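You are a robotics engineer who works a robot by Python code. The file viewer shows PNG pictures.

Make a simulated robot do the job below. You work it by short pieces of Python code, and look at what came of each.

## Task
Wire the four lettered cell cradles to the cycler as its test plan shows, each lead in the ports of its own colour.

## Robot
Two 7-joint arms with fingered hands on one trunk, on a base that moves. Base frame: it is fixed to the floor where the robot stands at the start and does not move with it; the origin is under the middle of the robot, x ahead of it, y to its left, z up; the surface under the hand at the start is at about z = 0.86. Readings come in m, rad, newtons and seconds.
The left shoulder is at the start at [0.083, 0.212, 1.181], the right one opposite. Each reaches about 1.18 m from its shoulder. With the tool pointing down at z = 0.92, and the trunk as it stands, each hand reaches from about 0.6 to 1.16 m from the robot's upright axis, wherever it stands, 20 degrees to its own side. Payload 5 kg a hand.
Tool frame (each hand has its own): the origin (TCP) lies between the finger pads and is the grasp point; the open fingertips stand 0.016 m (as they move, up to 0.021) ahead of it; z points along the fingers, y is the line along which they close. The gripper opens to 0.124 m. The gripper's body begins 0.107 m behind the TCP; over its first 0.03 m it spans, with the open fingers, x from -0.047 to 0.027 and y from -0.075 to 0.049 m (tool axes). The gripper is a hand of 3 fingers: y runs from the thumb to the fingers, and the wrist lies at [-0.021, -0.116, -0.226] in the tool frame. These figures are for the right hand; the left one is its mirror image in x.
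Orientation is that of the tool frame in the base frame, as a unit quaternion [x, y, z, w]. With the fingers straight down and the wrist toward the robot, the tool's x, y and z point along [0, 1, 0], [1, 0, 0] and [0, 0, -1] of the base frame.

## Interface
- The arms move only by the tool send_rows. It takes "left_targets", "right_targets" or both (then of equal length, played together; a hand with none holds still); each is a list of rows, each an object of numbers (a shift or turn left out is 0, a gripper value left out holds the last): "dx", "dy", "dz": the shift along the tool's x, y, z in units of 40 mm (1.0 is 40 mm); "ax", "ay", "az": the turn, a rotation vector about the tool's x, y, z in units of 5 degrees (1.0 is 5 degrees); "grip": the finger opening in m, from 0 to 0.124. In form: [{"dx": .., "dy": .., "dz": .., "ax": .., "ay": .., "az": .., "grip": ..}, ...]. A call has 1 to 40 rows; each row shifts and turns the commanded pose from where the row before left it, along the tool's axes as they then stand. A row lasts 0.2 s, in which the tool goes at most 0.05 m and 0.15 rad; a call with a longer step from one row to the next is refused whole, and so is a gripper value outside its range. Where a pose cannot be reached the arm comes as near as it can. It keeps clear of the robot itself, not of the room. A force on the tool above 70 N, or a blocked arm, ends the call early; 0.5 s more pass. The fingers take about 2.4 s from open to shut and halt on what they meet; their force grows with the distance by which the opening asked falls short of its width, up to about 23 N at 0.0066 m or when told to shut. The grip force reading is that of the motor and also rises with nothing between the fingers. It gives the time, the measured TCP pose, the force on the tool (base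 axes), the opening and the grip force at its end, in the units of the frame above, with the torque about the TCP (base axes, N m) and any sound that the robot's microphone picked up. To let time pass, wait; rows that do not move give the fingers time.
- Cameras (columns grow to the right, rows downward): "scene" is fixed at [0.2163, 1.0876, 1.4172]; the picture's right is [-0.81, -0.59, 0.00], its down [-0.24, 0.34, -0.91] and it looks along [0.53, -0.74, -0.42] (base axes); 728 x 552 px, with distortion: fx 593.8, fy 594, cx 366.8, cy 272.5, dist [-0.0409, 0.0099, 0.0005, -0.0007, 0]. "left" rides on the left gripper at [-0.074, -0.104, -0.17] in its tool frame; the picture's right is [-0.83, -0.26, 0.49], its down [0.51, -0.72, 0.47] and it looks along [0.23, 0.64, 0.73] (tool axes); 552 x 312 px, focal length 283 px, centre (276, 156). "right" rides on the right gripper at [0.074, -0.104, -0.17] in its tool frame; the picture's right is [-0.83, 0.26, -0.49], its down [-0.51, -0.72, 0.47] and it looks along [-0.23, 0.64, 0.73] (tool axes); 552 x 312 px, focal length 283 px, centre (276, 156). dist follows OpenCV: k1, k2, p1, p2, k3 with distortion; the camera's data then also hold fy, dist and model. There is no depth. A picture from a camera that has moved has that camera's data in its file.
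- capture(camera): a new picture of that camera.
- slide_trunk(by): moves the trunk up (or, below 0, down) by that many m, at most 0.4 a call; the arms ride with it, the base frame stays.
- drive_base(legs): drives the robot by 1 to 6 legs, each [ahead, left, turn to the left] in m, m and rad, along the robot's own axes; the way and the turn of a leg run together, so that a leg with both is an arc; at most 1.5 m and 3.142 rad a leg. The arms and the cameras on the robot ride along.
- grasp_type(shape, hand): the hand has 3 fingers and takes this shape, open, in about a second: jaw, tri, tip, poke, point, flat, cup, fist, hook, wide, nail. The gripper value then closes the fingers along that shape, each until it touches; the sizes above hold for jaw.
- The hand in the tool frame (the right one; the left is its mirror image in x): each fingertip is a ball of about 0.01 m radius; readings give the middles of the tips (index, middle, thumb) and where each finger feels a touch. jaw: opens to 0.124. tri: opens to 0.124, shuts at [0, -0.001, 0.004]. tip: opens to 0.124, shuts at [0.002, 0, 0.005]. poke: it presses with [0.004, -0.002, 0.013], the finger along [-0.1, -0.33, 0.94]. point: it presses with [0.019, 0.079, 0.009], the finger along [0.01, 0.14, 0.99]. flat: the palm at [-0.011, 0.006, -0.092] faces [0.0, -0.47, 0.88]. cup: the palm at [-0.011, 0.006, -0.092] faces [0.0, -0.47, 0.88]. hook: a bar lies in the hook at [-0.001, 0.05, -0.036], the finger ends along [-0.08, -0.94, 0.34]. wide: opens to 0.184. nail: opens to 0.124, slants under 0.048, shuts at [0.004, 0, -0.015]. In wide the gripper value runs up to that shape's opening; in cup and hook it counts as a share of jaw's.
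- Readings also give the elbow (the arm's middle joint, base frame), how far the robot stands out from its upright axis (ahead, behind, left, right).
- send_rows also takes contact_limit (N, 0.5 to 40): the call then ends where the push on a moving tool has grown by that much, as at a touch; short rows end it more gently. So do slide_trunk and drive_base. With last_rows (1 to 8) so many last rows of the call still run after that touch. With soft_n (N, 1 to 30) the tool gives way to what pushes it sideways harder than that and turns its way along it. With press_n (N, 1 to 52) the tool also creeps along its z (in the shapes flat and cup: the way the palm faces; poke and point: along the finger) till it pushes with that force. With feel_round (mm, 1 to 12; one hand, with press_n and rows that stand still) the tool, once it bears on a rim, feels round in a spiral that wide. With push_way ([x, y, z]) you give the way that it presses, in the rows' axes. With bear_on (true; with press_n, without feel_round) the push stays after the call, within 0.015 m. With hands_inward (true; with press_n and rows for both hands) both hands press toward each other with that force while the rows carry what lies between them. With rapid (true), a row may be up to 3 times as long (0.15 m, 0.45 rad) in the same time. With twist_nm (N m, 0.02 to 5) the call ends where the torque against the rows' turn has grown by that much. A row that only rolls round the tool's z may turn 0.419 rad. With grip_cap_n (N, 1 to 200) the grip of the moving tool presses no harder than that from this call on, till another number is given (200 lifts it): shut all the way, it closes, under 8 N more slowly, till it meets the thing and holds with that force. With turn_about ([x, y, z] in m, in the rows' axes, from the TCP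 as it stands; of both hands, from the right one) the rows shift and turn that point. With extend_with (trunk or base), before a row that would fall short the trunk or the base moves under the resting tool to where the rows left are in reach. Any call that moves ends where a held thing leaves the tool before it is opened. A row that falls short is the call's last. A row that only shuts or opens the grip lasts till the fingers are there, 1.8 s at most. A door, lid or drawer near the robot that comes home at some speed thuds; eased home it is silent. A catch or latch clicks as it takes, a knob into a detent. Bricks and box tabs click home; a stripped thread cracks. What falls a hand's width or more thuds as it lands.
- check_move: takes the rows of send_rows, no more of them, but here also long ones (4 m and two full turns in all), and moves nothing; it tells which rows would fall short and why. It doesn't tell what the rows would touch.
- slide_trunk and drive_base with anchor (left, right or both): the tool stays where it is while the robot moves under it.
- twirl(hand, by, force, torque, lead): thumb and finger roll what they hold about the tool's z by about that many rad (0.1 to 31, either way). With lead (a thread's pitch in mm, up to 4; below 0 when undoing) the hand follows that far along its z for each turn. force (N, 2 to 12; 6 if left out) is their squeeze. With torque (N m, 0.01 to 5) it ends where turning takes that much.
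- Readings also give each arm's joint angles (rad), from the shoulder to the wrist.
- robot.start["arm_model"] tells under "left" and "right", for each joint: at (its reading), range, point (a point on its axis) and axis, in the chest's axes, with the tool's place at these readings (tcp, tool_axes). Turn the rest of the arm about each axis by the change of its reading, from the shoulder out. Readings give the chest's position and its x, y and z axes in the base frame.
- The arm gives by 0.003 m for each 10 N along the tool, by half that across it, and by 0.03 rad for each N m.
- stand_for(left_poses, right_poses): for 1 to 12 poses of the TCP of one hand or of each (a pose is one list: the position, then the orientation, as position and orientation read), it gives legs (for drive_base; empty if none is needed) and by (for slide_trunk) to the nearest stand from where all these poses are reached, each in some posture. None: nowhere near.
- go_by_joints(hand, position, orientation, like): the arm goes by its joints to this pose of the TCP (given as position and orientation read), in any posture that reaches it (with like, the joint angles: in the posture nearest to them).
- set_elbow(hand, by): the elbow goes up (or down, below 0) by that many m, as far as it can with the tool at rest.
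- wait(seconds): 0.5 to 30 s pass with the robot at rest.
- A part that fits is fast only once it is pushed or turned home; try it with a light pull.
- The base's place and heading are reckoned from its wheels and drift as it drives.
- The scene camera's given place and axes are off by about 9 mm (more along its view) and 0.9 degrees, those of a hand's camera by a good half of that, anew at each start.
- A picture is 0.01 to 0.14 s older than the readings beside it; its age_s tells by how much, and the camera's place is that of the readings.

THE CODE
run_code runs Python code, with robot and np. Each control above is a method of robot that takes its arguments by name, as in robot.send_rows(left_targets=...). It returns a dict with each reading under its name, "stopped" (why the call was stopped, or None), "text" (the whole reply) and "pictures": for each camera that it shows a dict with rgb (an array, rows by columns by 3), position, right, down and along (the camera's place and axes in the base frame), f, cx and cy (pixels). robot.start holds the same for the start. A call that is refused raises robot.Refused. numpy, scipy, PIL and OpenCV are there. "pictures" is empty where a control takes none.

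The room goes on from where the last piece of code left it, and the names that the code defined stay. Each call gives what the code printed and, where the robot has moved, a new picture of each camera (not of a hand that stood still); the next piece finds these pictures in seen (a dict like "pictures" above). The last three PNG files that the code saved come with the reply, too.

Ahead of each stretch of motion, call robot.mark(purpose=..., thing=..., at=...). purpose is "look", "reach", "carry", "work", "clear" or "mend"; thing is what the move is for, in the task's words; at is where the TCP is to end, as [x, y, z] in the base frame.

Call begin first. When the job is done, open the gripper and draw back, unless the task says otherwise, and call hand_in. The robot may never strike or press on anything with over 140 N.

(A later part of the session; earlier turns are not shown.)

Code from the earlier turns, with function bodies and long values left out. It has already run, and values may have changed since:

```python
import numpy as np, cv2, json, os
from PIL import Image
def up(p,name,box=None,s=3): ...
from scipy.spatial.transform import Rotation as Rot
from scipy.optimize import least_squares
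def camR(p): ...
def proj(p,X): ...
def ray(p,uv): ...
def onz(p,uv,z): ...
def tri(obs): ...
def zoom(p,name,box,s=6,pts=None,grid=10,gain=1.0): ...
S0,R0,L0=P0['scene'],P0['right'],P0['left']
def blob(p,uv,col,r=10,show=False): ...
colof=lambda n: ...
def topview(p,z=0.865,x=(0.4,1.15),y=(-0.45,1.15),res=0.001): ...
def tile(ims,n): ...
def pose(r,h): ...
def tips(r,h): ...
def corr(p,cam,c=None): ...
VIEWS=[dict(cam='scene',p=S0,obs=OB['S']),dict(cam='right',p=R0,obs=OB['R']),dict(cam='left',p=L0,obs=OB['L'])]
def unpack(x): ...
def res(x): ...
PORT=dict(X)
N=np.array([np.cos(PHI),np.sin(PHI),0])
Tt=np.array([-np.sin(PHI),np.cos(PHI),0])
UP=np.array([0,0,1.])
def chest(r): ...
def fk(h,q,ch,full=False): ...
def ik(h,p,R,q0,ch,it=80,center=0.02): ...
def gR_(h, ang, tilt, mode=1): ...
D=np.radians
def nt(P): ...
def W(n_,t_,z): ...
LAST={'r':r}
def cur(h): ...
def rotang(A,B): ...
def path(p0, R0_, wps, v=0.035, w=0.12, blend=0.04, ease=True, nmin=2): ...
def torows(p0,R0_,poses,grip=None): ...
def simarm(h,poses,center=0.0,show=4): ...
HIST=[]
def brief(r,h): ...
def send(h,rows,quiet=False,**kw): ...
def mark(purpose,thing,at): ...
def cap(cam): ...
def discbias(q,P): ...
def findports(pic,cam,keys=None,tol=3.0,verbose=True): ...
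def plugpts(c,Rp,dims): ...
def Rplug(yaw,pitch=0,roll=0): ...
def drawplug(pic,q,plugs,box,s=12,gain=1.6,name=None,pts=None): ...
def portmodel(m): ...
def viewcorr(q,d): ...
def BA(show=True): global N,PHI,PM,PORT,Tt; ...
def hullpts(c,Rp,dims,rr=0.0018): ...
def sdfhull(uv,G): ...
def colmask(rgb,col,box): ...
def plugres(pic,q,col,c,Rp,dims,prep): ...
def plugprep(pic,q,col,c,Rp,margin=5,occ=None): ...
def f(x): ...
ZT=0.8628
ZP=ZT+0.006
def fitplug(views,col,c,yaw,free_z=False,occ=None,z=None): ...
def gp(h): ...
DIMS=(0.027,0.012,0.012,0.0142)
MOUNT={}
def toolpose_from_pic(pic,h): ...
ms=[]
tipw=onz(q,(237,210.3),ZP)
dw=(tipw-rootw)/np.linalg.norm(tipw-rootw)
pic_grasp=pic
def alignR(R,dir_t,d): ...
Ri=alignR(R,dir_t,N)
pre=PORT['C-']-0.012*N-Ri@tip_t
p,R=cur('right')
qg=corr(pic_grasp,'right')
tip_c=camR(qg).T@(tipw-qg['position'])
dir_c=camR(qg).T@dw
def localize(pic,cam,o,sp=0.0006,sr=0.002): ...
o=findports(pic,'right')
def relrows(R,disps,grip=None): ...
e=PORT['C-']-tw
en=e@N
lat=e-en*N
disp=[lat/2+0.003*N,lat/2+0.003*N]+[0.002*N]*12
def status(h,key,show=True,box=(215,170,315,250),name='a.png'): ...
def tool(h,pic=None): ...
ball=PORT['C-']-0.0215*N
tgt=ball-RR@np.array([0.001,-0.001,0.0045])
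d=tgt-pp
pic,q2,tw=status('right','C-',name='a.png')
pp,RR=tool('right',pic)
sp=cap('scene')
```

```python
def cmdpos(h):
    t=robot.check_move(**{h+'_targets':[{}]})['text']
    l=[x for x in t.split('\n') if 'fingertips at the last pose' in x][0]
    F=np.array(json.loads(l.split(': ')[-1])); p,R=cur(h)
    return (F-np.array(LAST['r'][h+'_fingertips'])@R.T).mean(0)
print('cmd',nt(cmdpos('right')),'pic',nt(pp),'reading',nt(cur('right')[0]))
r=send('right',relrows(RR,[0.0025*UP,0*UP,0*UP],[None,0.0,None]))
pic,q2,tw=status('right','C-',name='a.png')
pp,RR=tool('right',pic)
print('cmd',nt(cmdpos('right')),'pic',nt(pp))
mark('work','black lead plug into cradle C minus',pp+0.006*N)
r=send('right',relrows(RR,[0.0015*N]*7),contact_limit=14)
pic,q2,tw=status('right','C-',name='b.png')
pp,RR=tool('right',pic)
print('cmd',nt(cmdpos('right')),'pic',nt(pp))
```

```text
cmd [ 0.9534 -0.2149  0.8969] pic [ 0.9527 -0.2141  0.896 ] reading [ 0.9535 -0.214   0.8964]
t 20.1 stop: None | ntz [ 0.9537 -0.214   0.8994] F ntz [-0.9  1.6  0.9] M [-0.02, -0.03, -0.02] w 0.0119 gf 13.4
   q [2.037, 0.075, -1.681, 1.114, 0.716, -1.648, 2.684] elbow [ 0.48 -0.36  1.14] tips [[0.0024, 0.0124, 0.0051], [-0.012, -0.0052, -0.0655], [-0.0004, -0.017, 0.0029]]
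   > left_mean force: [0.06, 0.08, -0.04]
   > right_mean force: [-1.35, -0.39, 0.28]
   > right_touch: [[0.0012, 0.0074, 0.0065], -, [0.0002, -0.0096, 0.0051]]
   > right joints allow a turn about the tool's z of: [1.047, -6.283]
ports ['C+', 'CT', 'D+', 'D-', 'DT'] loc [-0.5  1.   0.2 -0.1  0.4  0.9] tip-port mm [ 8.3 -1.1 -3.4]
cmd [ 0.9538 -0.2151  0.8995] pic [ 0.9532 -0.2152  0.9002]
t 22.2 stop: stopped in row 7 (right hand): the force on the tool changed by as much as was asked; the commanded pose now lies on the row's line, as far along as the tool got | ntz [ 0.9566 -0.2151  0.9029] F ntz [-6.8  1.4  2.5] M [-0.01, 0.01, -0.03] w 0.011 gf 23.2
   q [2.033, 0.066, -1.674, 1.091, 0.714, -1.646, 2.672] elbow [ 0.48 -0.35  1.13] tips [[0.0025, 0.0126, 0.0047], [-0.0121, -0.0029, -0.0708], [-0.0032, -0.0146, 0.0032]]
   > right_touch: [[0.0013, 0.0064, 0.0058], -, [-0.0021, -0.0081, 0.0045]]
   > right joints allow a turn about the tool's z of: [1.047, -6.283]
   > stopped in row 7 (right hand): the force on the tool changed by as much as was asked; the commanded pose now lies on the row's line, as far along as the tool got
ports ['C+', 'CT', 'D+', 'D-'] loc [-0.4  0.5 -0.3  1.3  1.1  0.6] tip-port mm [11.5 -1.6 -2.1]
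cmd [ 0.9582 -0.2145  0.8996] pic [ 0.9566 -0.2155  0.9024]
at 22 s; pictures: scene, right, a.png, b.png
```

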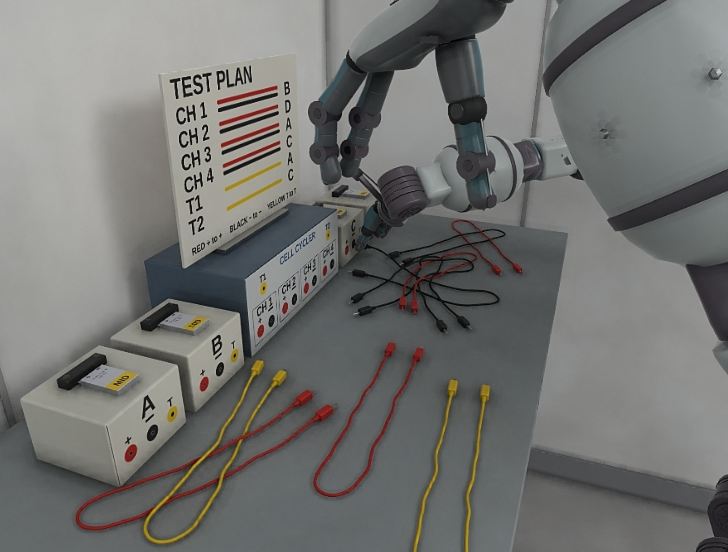

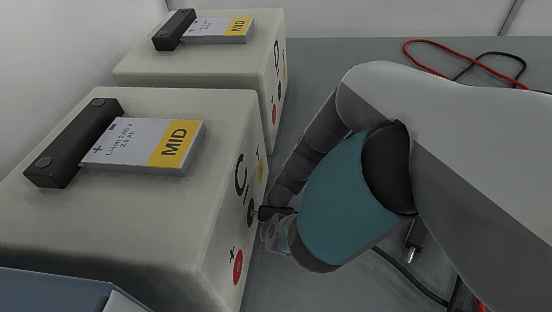

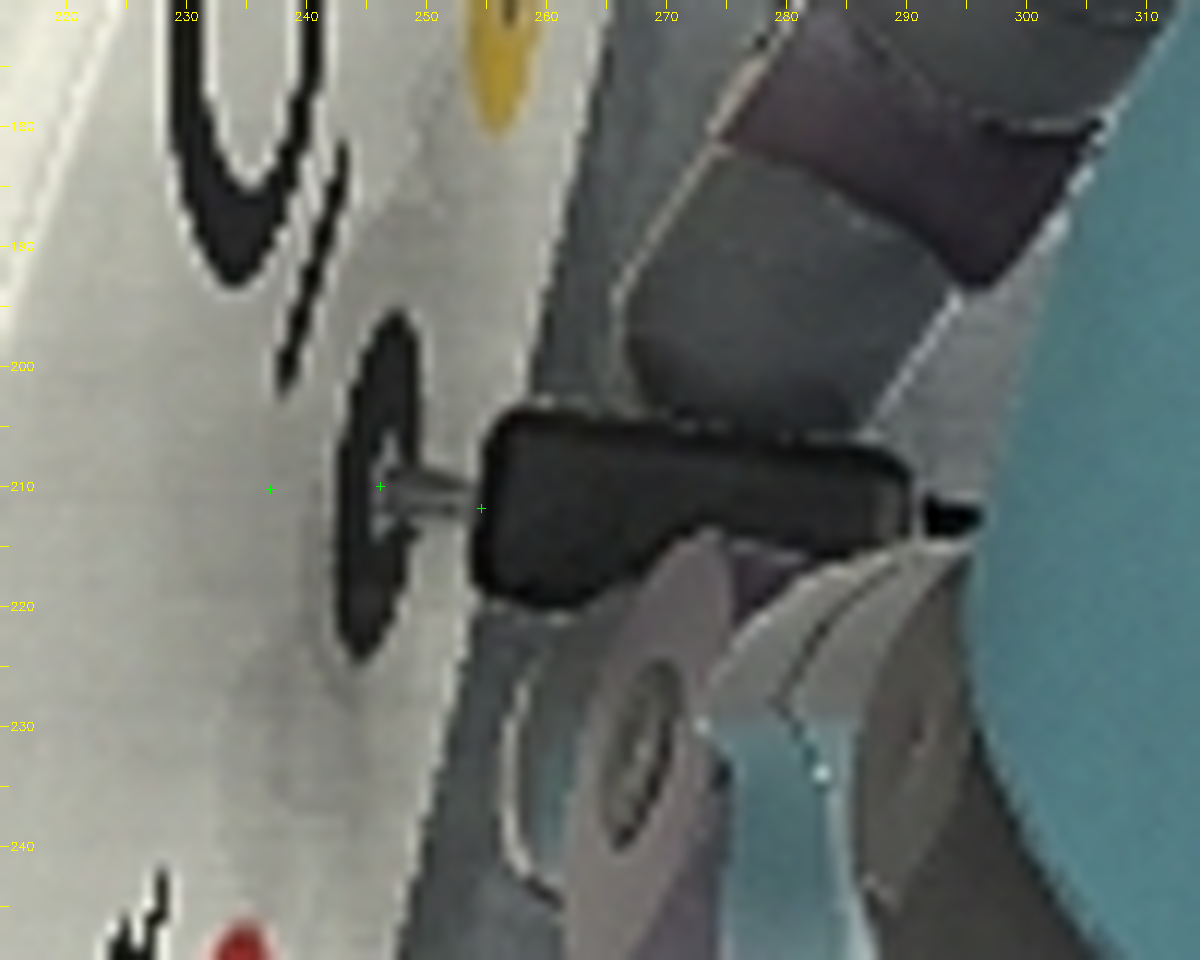

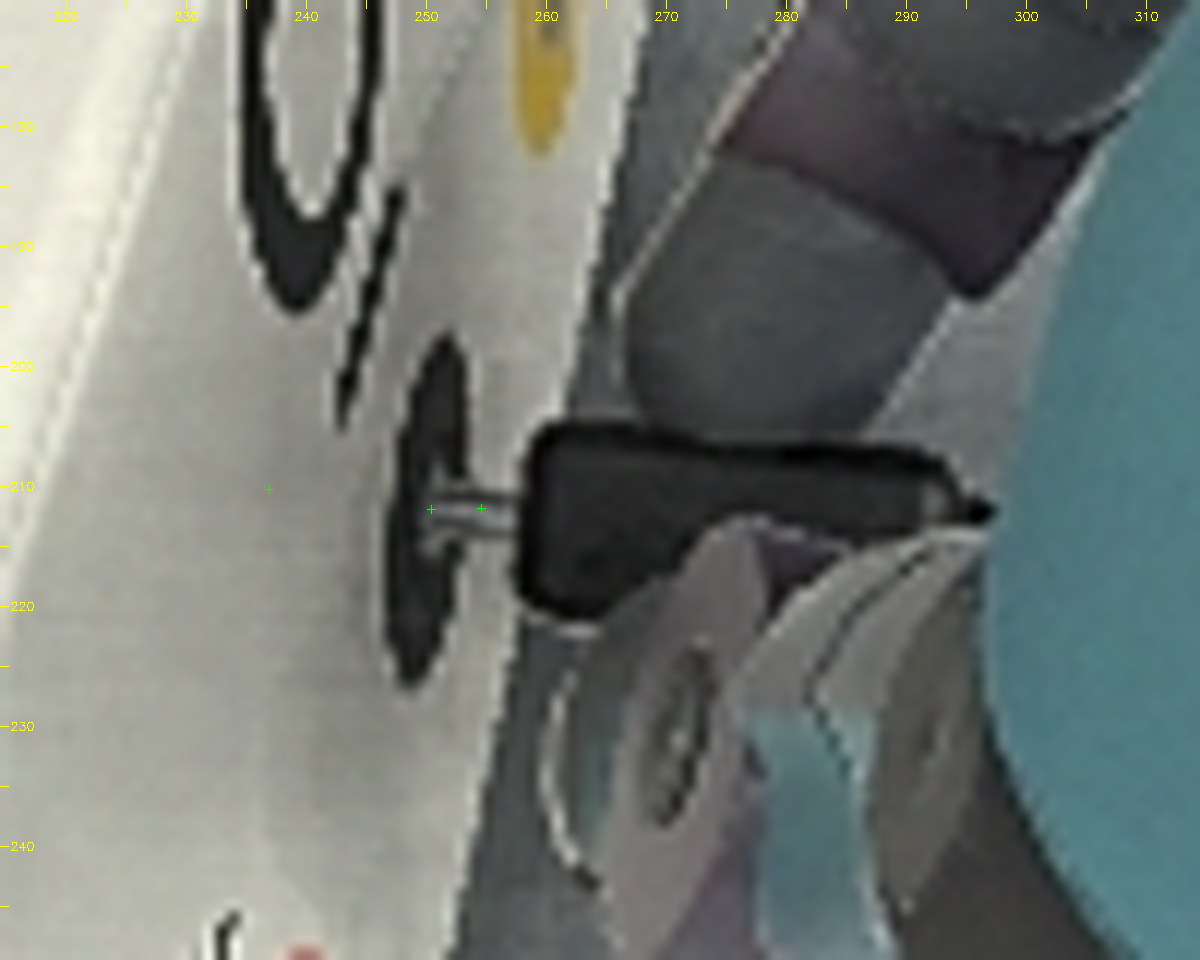

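```python
r=send('right',relrows(RR,[-0.0015*UP,0*UP,0*UP,0*UP,0*UP,0*UP]),press_n=20,push_way=[float(v) for v in RR.T@N])
pic,q2,tw=status('right','C-',name='b.png')
pp,RR=tool('right',pic)
print('cmd',nt(cmdpos('right')),'pic',nt(pp))
```

```text
t 23.7 stop: None | ntz [ 0.959  -0.2147  0.9019] F ntz [-15.7   0.9   5. ] M [0.01, 0.05, -0.07] w 0.0116 gf 23.4
   q [2.032, 0.058, -1.672, 1.07, 0.712, -1.642, 2.665] elbow [ 0.48 -0.35  1.13] tips [[0.0025, 0.0126, 0.0047], [-0.0121, -0.0029, -0.0708], [-0.0041, -0.0152, 0.0024]]
   > left_mean force: [0.17, -0.07, 0.13]
   > right_mean force: [-14.37, -2.48, 5.14]
   > right_touch: [[0.0009, 0.0065, 0.0066], -, [-0.0039, -0.007, 0.004]]
   > right joints allow a turn about the tool's z of: [0.873, -6.283]
ports ['C+', 'D+', 'D-', 'DT'] loc [-0.  -0.3  0.1 -1.1 -0.1 -0.1] tip-port mm [13.8 -1.7 -2.3]
cmd [ 0.965  -0.2153  0.8978] pic [ 0.9587 -0.214   0.9015]
at 24 s; pictures: scene, b.png
```

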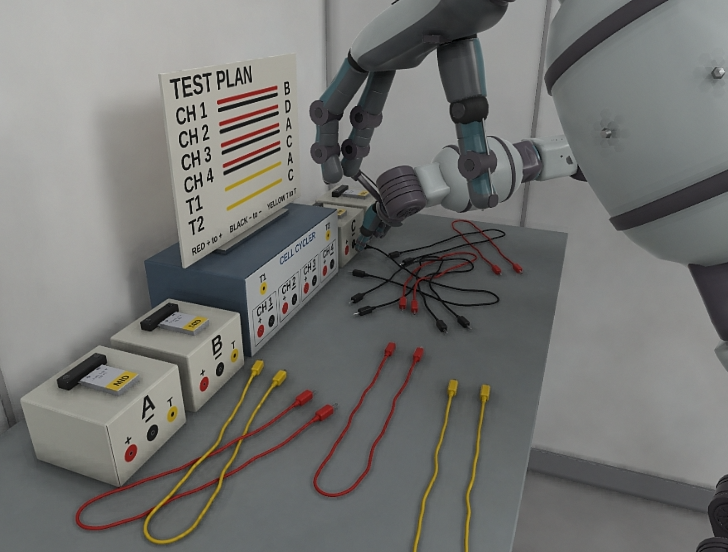

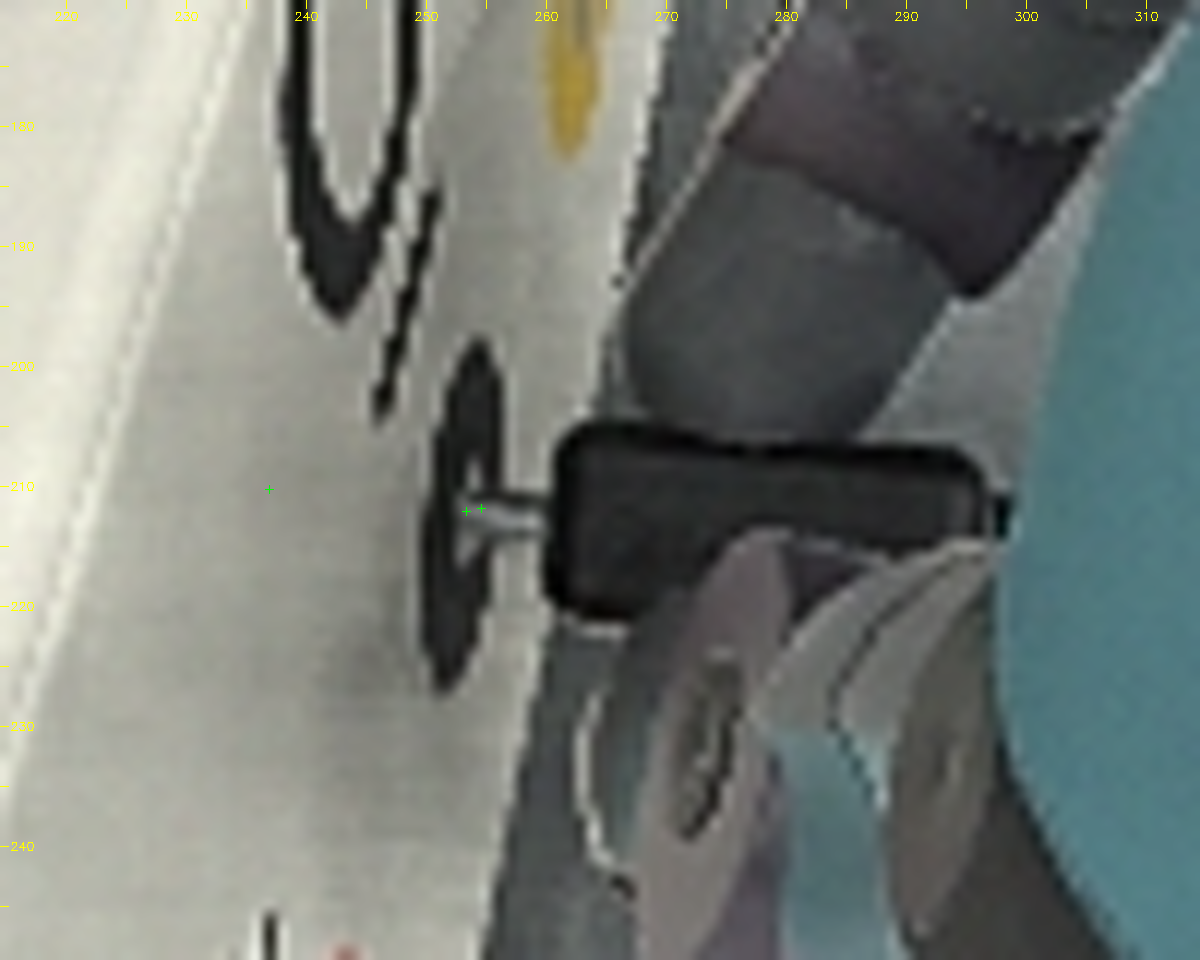

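```python
d=0.004*UP-0.001*Tt
r=send('right',relrows(RR,[d/2,d/2]+[0*UP]*6),press_n=20,push_way=[float(v) for v in RR.T@N])
print(nt(r['right_mean force']))
pic,q2,tw=status('right','C-',name='b.png')
pp,RR=tool('right',pic)
print('cmd',nt(cmdpos('right')),'pic',nt(pp))
```

```text
t 25.5 stop: None | ntz [ 0.9653 -0.215   0.9032] F ntz [-13.1   1.6   2. ] M [0.0, 0.08, -0.08] w 0.0117 gf 23.4
   q [2.032, 0.047, -1.667, 1.044, 0.712, -1.634, 2.648] elbow [ 0.48 -0.34  1.13] tips [[0.0033, 0.0115, 0.0043], [-0.0121, -0.0029, -0.0708], [-0.0051, -0.0151, 0.002]]
   > left_mean force: [-0.01, 0.15, 0.19]
   > right_mean force: [-13.61, -1.8, 1.89]
   > right_touch: [[0.0009, 0.0062, 0.0055], -, [-0.0051, -0.0077, 0.0035]]
   > right joints allow a turn about the tool's z of: [0.873, -6.283]
   > heard: snap
[-13.5776   2.0298   1.89  ]
ports ['C+', 'CT', 'D+'] loc [-0.  -0.2 -0.1  0.7  0.4 -0.7] tip-port mm [20.1 -1.7 -0.5]
cmd [ 0.9701 -0.2164  0.9016] pic [ 0.9651 -0.2145  0.9037]
at 25 s; pictures: scene, right, b.png
```

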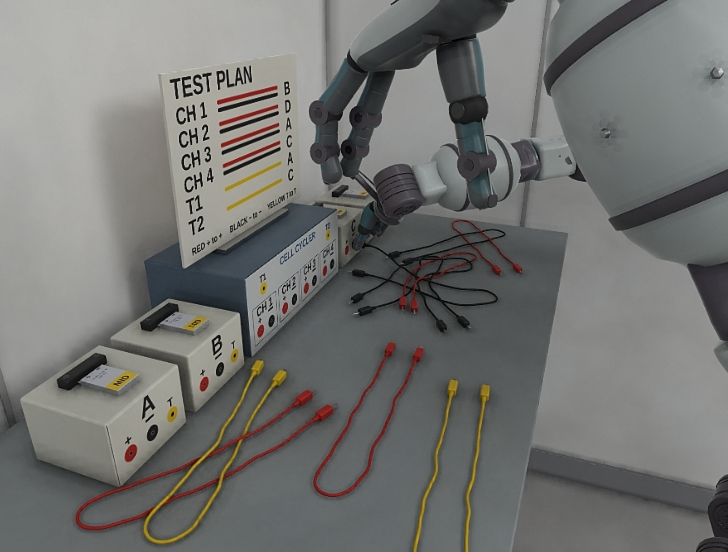

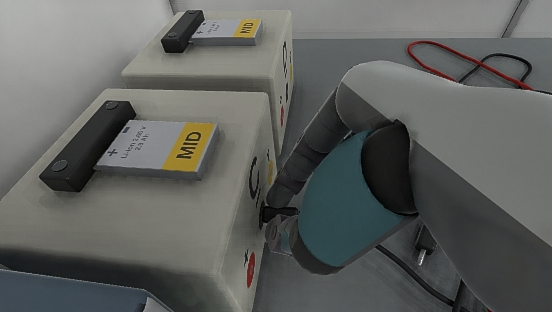

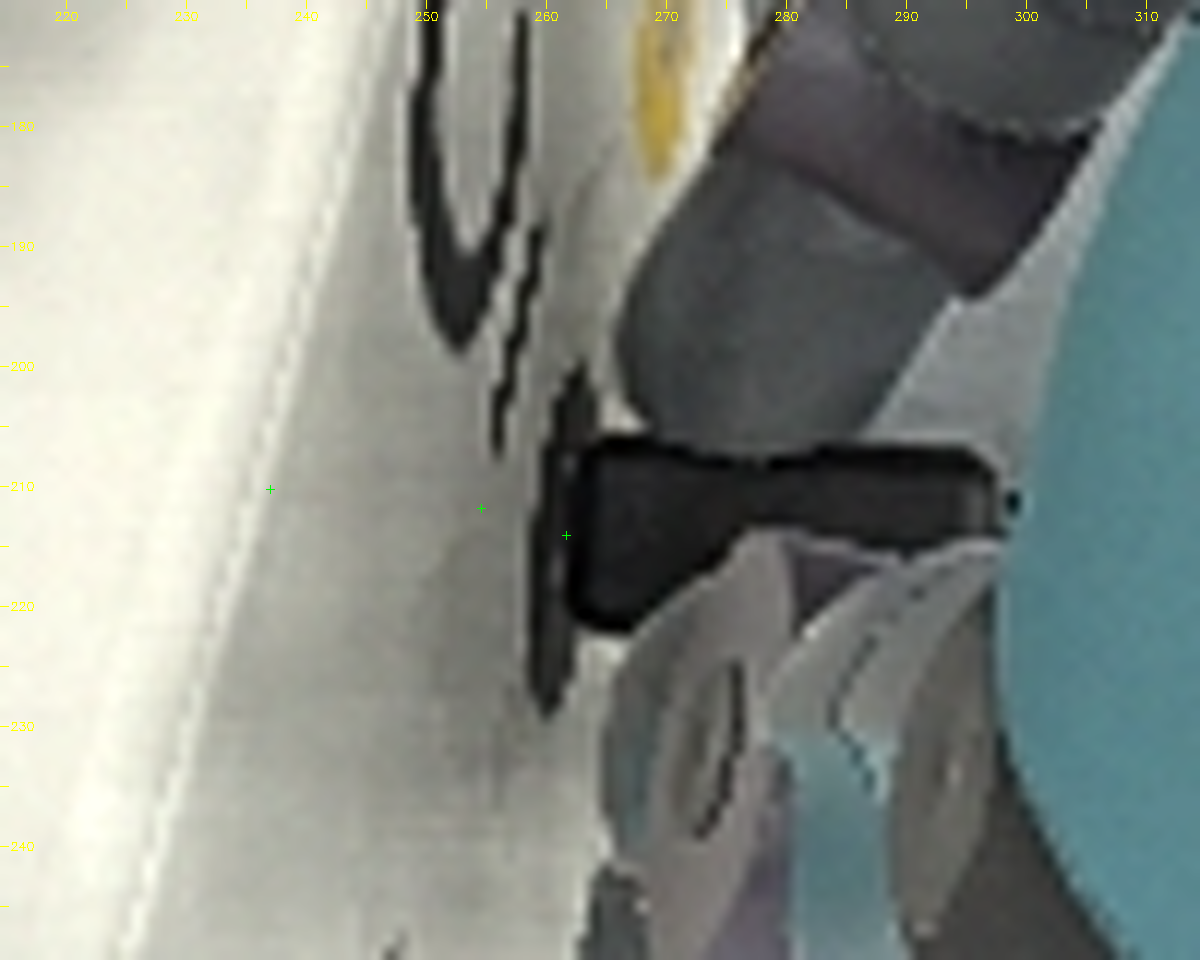

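```python
d=-0.002*UP+0.001*Tt-0.007*N
mark('work','black lead plug in cradle C minus, light pull',pp-0.008*N)
r=send('right',relrows(RR,[d/2,d/2]+[0*UP]*3),press_n=4,push_way=[float(v) for v in RR.T@-N])
print(nt(r['right_mean force']))
pic,q2,tw=status('right','C-',name='b.png')
pp,RR=tool('right',pic)
print('cmd',nt(cmdpos('right')),'pic',nt(pp))
sp=cap('scene');zoom(sp,'a.png',(320,200,560,360),7,gain=1.5)
```

```text
t 26.7 stop: None | ntz [ 0.9598 -0.2135  0.9015] F ntz [8.  0.8 4.6] M [0.0, -0.03, 0.05] w 0.0112 gf 22.8
   q [2.026, 0.065, -1.663, 1.087, 0.695, -1.644, 2.67] elbow [ 0.48 -0.36  1.13] tips [[0.0041, 0.0104, 0.0039], [-0.0121, -0.0029, -0.0708], [0.0006, -0.0161, 0.0028]]
   > left_mean force: [0.51, -0.06, -0.11]
   > right_mean force: [7.03, 2.87, 4.13]
   > right_touch: [[0.0019, 0.0045, 0.0054], -, [-0.0008, -0.0086, 0.0052]]
   > right joints allow a turn about the tool's z of: [1.047, -6.283]
[7.5493 0.8163 4.13  ]
ports ['C+', 'CT', 'D+', 'D-'] loc [-0.2 -0.4  0.2 -0.6  0.4  0.3] tip-port mm [15.1 -1.8 -2.3]
cmd [ 0.9584 -0.2153  0.899 ] pic [ 0.9602 -0.2144  0.9012]
at 27 s; pictures: scene, right, b.png, a.png
```

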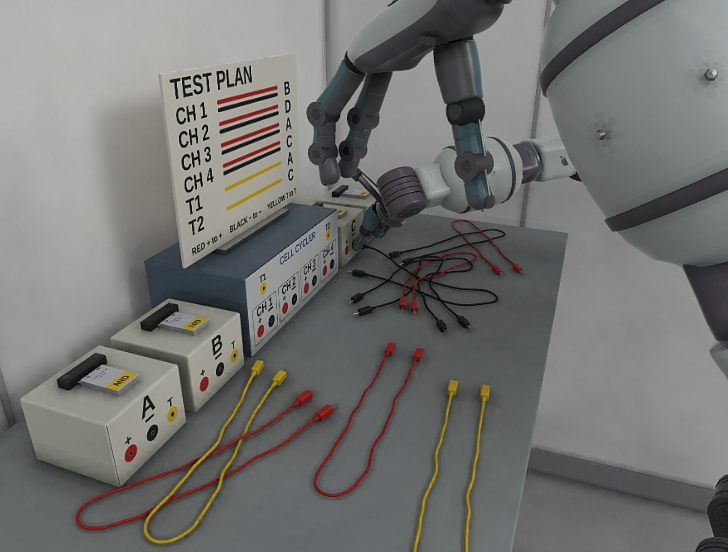

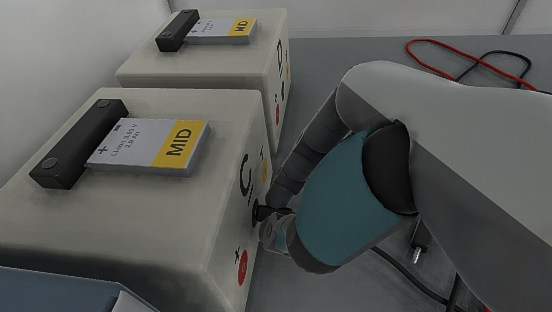

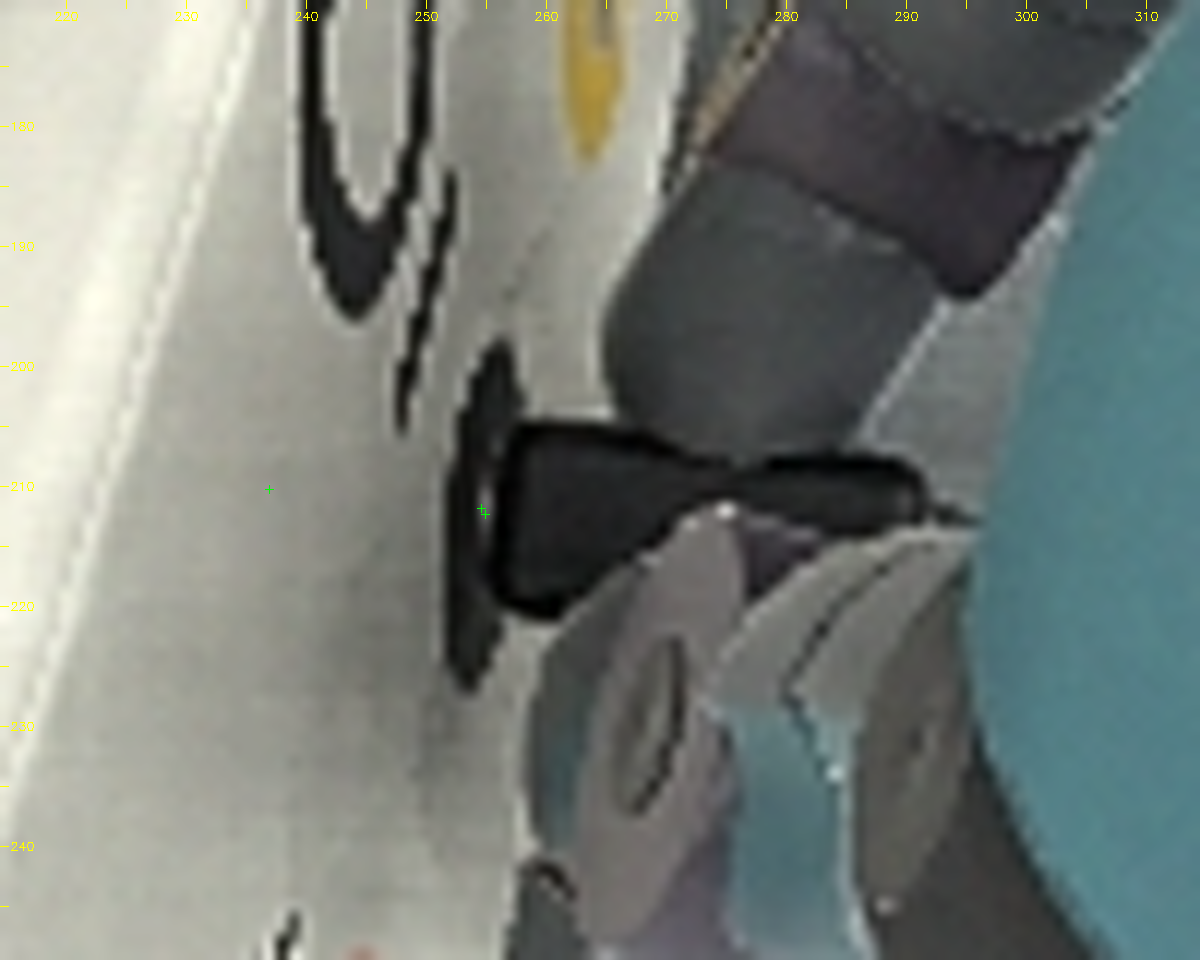

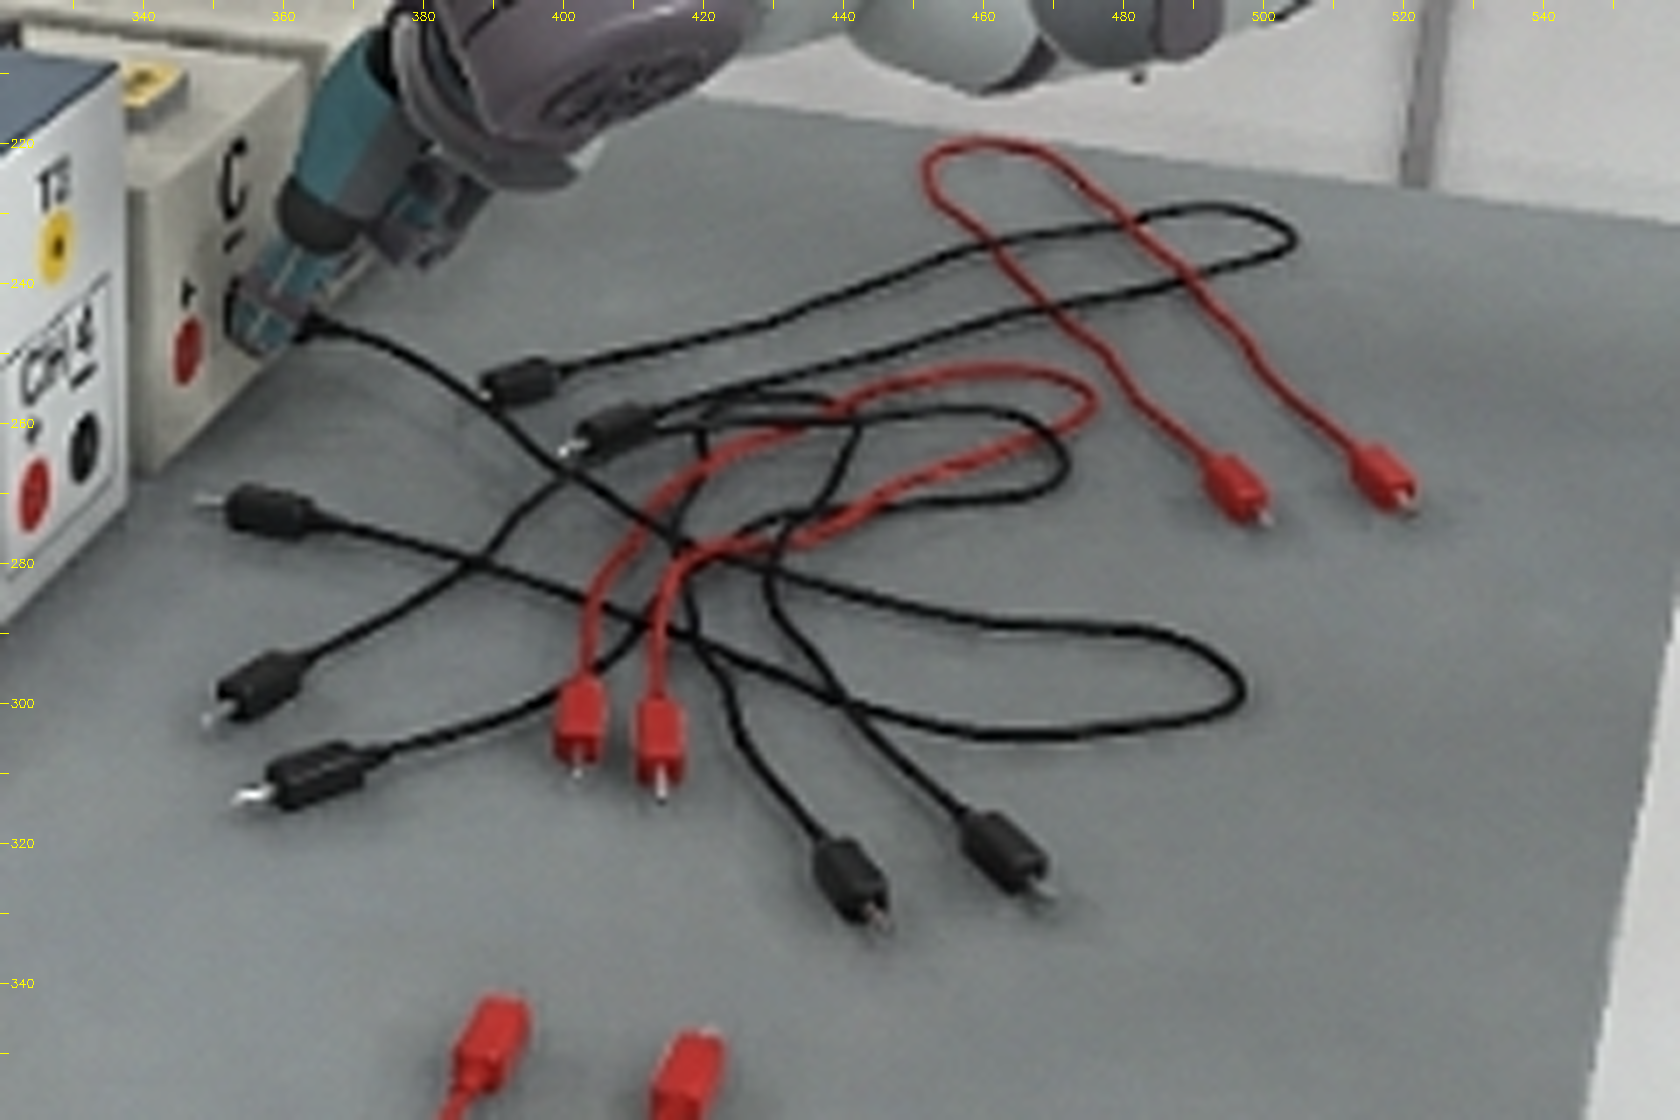

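```python
Sc=corr(S0,'scene')
c,yaw=fitplug([(sp,Sc)],'k',onz(Sc,(358,272),ZP+0.002),D(8)); print(nt(c),np.degrees(yaw))
K3a=c;yawa=yaw
def cmdpose(h):
    return cmdpos(h),tool(h)[1]
p0,R0_=cmdpose('right')
TILT=D(30)
Rg=gR_('right',yaw-D(3),TILT); pd=np.array([np.cos(yaw),np.sin(yaw),0])
hov=c-0.04*pd+0.06*UP
ps=[(p0+0.001*N+0.001*UP,R0_)]+path(p0+0.001*N+0.001*UP,R0_,[(p0-0.035*R0_[:,2],R0_),(hov,Rg)],v=0.02,blend=0.02)
mark('clear','black lead plug in cradle C minus',hov)
r=send('right',torows(p0,R0_,[ps[0]]+ps,[0.022]+[None]*len(ps)))
mark('reach','other plug of the black lead',c)
r=robot.grasp_type(shape='nail',hand='right');LAST['r']=r;brief(r,'right')
r=send('right',relrows(Rg,[-0.002*UP]*8,[0.022]+[None]*7))
pic=cap('right');q=corr(pic,'right')
drawplug(pic,q,[(c,Rplug(yaw))],(150,110,370,300),7,gain=1.8,pts=proj(q,tips(r,'right')),name='a.png')
sp=cap('scene');zoom(sp,'b.png',(320,190,440,300),10,gain=1.5)
```

```text
[ 0.9306 -0.1197  0.8688] 12.77203518136647
t 29.5 stop: None | ntz [ 0.8907 -0.1172  0.9286] F ntz [-0.  -0.4  0.9] M [-0.01, 0.01, 0.01] w 0.0202 gf 0.1
   q [2.049, 0.005, -1.614, 1.236, 0.789, -1.862, 2.726] elbow [ 0.49 -0.33  1.14] tips [[0.0018, 0.0208, 0.0055], [-0.0119, -0.0035, -0.057], [-0.0001, -0.0212, 0.0037]]
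   > right joints allow a turn about the tool's z of: [0.524, -6.283]
t 30.4 stop: None | ntz [ 0.8906 -0.1171  0.9286] F ntz [-0.2  0.6 -0.8] M [0.01, 0.01, -0.01] w 0.1144 gf 0.0
   q [2.049, 0.007, -1.614, 1.236, 0.789, -1.862, 2.724] elbow [ 0.49 -0.33  1.14] tips [[0.0003, 0.0703, 0.0026], [-0.0119, -0.0035, -0.057], [0.0003, -0.0708, 0.0027]]
t 32.7 stop: None | ntz [ 0.8905 -0.1166  0.9139] F ntz [-0.2  0.1  0.3] M [0.01, 0.05, 0.0] w 0.027 gf 0.1
   q [2.03, 0.005, -1.62, 1.23, 0.775, -1.852, 2.731] elbow [ 0.49 -0.33  1.13] tips [[0.0048, 0.021, -0.0137], [-0.0119, -0.0035, -0.057], [0.0026, -0.0258, -0.0154]]
   > right joints allow a turn about the tool's z of: [0.524, -6.283]
at 33 s; pictures: scene, right, a.png, b.png
```

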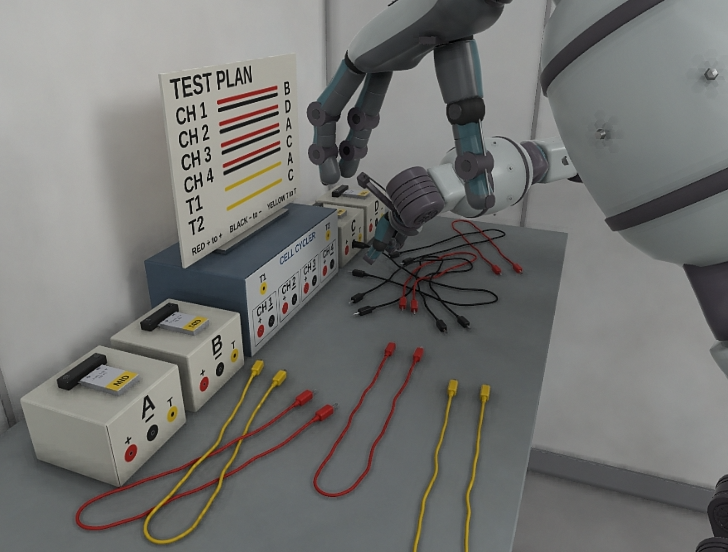

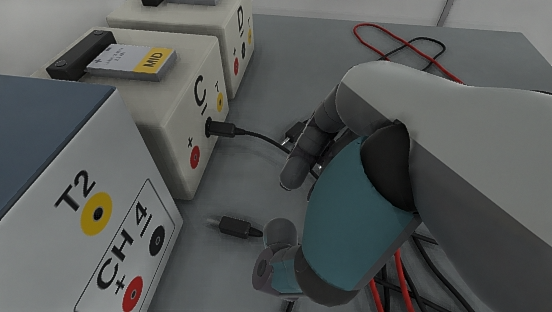

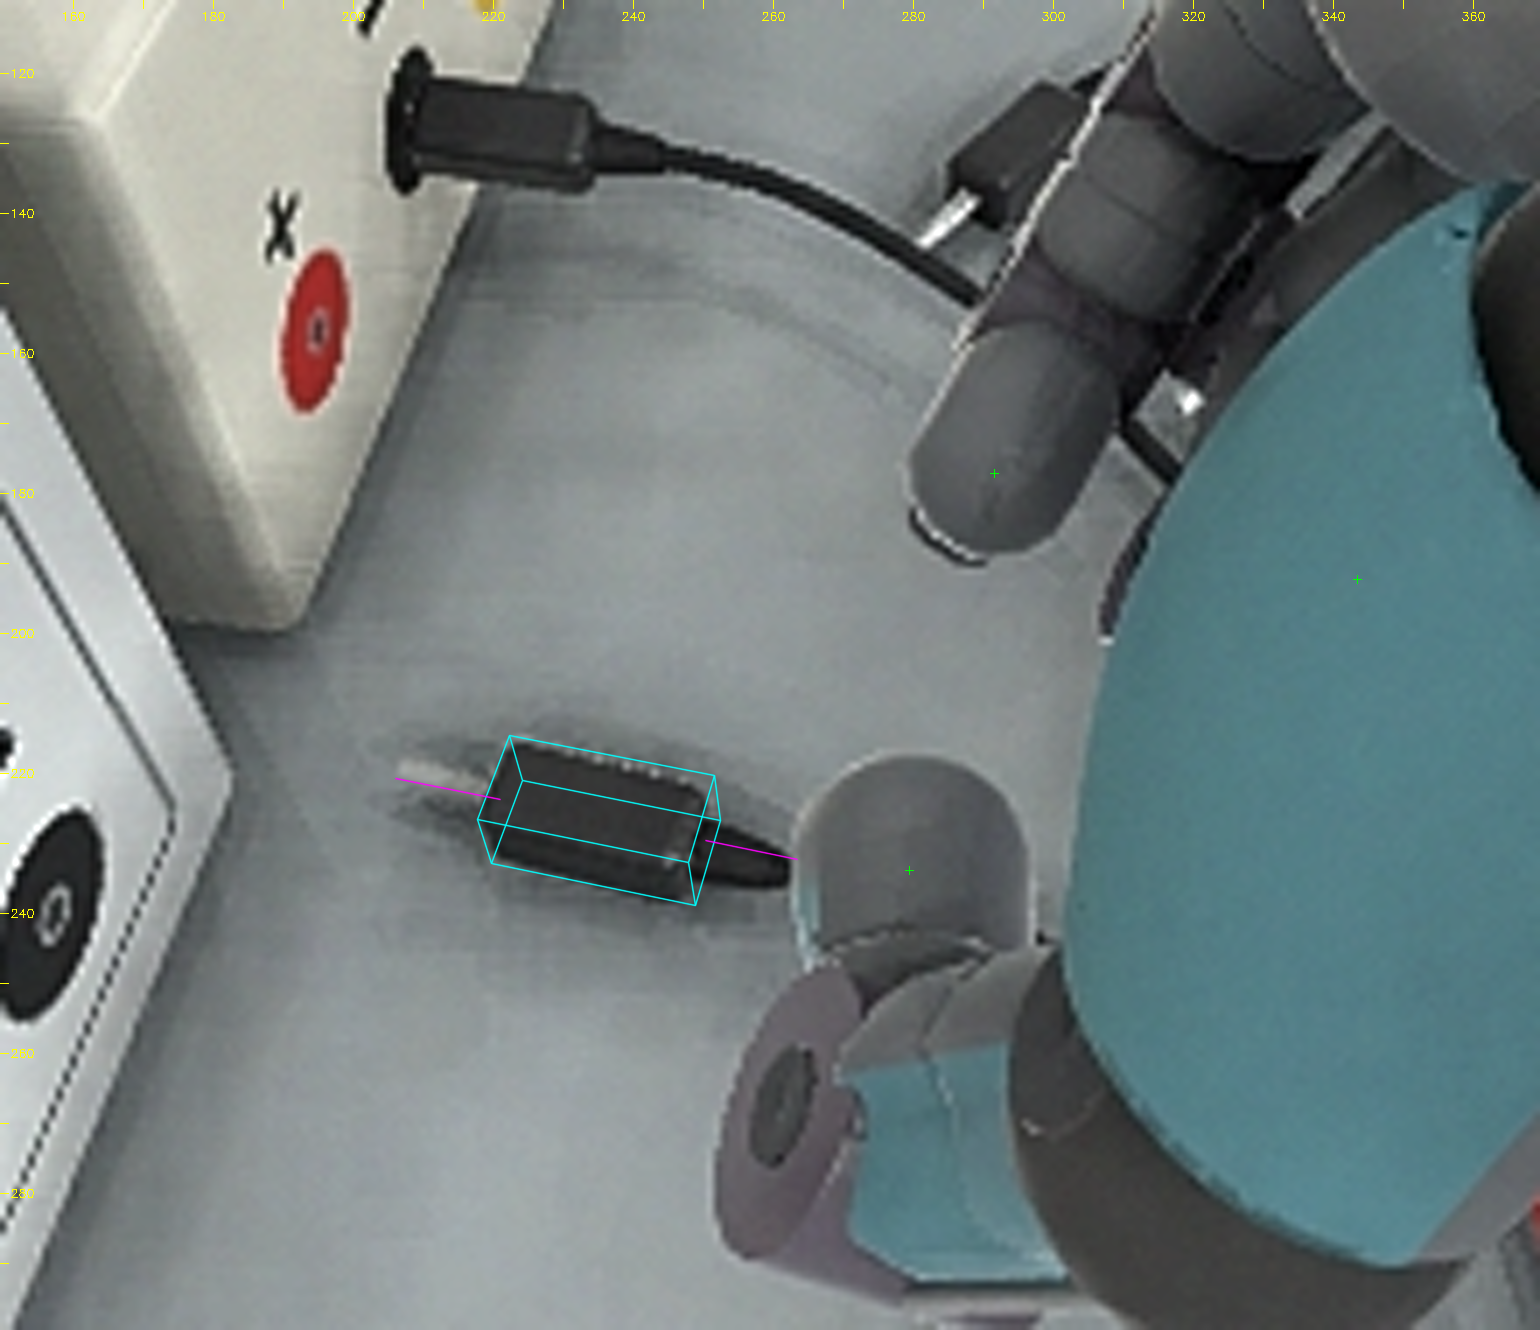

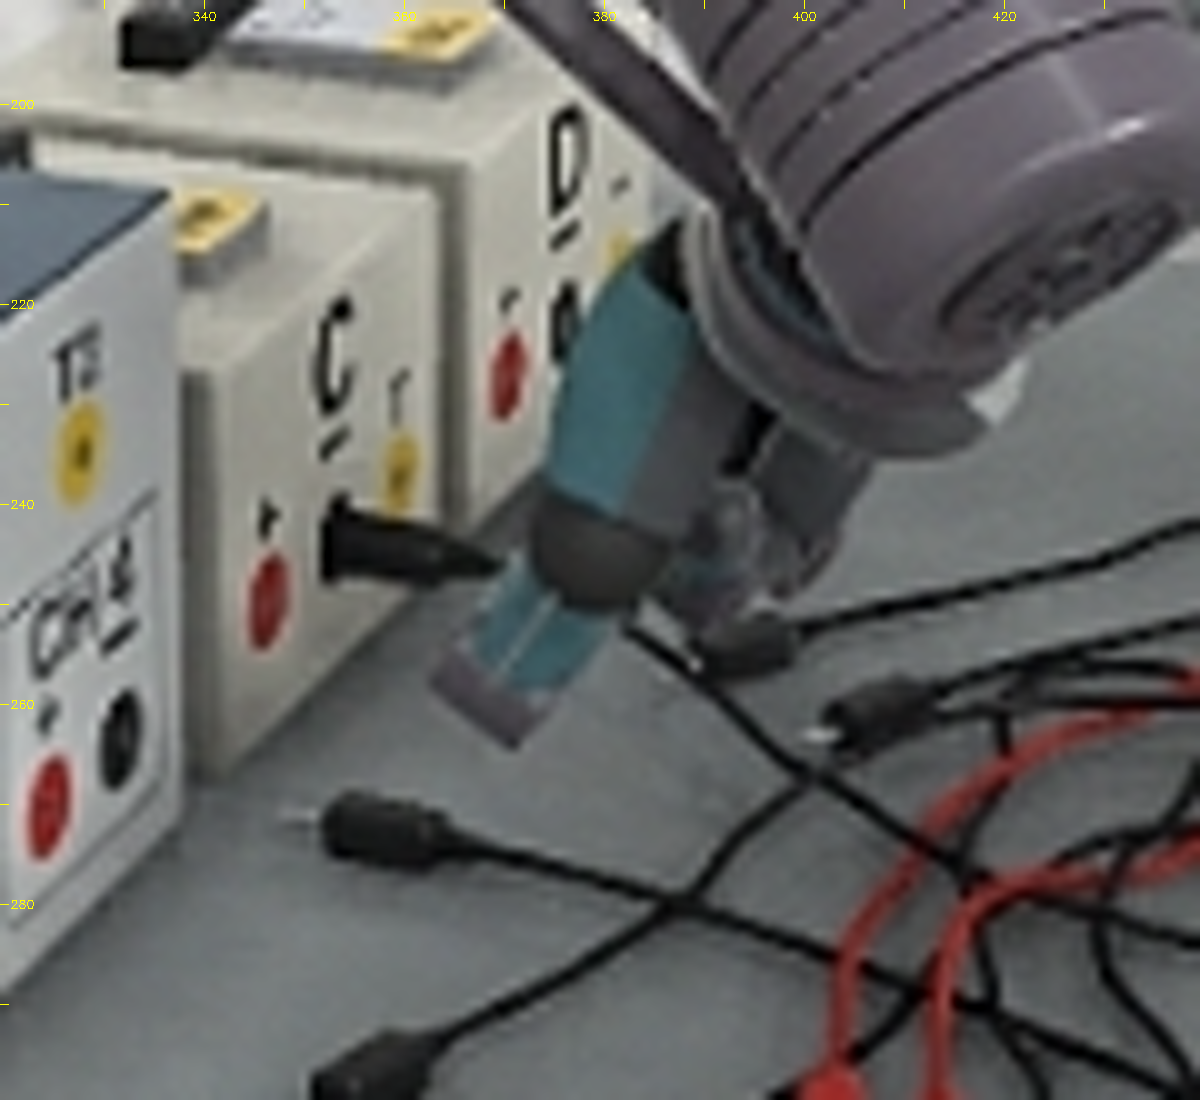

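```python
o=findports(pic,'right'); o.pop('C-',None); VIEWS.append(dict(cam='right',p=pic,obs=o)); BA(); Sc=corr(S0,'scene')
q,d=localize(pic,'right',o)
c,yaw=fitplug([(pic,q)],'k',K3a,yawa); print(nt(c),np.degrees(yaw))
pd=np.array([np.cos(yaw),np.sin(yaw),0]); Rg=gR_('right',yaw-D(3),D(22))
ball=c-0.002*pd; ball[2]=ZT+0.0105
tgt=ball-Rg@np.array([0.0037,-0.0022,-0.0145])
p0,R0_=cmdpose('right')
ps=path(p0,R0_,[(tgt+0.018*UP,Rg),(tgt-0.004*UP,Rg)],v=0.006,blend=0.012,ease=False)
mark('reach','other plug of the black lead',tgt)
r=send('right',torows(p0,R0_,ps),contact_limit=3)
print(nt(cur('right')[0]-tgt),tips(r,'right'))
pic_pre=cap('right')
r=send('right',[{},{},{'grip':0.0},{}],press_n=4,push_way=[float(v) for v in Rg.T@(-UP)],grip_cap_n=15)
print(tips(r,'right'))
pic=cap('right');q=corr(pic,'right')
im1=drawplug(pic_pre,corr(pic_pre,'right'),[(c,Rplug(yaw))],(225,160,325,280),9,gain=2)
im2=drawplug(pic,q,[(c,Rplug(yaw))],(225,160,325,280),9,gain=2,pts=proj(q,tips(LAST['r'],'right')))
Image.fromarray(tile([im1,im2],2)).save('a.png')
```

```text
4- [-1.13  1.46] [13.2 31.9] [12.9 31.2] True
   C+ [-0.99  1.2 ] [ 8.9 23.5] [ 8.7 23.2] True
   CT [-0.79  1.05] [ 6.  19.8] [ 5.9 19.6] True
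   D+ [-0.73  0.87] [ 4.2 17.4] [ 4.3 17.5] True
   D- [-0.68  0.76] [ 3.4 17.3] [ 3.7 16.6] True
   DT [-0.77  1.04] [ 3.4 16.6] [ 3.2 15.8] True
cost 17.5 phi 16.05
{'scene': array([ 0.0038,  0.0051, -0.0033,  0.0005, -0.0035, -0.0116]), 'left': array([ 0.001 ,  0.0017, -0.0045, -0.0033,  0.0063, -0.0006]), 'right': array([ 0.0018,  0.002 , -0.0029, -0.0026, -0.0021,  0.0058])}
[ 0.2801  0.8968  0.9699  0.8966  0.9796  0.0662  0.0899  0.038   0.1351  0.0419  0.9797  0.5057  0.9797  0.3458  0.9797 -0.2139  0.9798 -0.3738] [0.0022 0.0017 0.0016 0.0017 0.0008 0.0019]
view corr mm/mrad [[-0.2  0.2 -0.1 -0.   0.4  0.2]
 [ 0.2  0.   0.   0.3 -0.3  0.4]
 [ 0.1  0.1  0.1 -0.1 -0.4  0.3]
 [-0.1 -0.6  0.1 -1.6 -0.  -0.9]]
[ 0.9309 -0.1204  0.8688] 9.594774249654167
t 36.6 stop: stopped in row 13 (right hand): the force on the tool changed by as much as was asked; the commanded pose now lies on the row's line, as far along as the tool got | ntz [ 0.9308 -0.1235  0.855 ] F ntz [-0.4  0.2  0.2] M [-0.01, -0.02, -0.01] w 0.0225 gf 0.0
   q [1.979, -0.145, -1.625, 0.85, 0.817, -1.765, 2.559] elbow [ 0.5  -0.25  1.11] tips [[0.0048, 0.021, -0.0137], [-0.0129, -0.0047, -0.0572], [0.0031, -0.023, -0.0164]]
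   > right_touch: [-, -, [-0.0021, -0.0144, -0.0055]]
   > right joints allow a turn about the tool's z of: [0.524, -2.618]
   > stopped in row 13 (right hand): the force on the tool changed by as much as was asked; the commanded pose now lies on the row's line, as far along as the tool got
[ 0.0003 -0.0008 -0.0035] [[0.9306 0.1178 0.8696]
 [0.8952 0.1396 0.9034]
 [0.9228 0.1612 0.8713]]
t 39.2 stop: None | ntz [ 0.93   -0.1231  0.8544] F ntz [0.1 0.7 4.4] M [0.03, 0.04, 0.01] w 0.0078 gf 14.9
   q [1.977, -0.145, -1.625, 0.85, 0.815, -1.765, 2.559] elbow [ 0.5  -0.25  1.11] tips [[0.007, 0.0121, -0.0146], [-0.0126, -0.0027, -0.0716], [0.0039, -0.0155, -0.0173]]
   > left_mean force: [-0.01, -0.09, -0.05]
   > right_mean force: [0.55, 0.48, 3.24]
   > right_touch: [[0.0033, 0.0049, -0.0118], -, [0.0024, -0.0099, -0.0119]]
   > right joints allow a turn about the tool's z of: [0.524, -2.618]
[[0.9303 0.1269 0.8706]
 [0.8894 0.137  0.9162]
 [0.9232 0.1539 0.8719]]
at 39 s; pictures: scene, right, a.png
```

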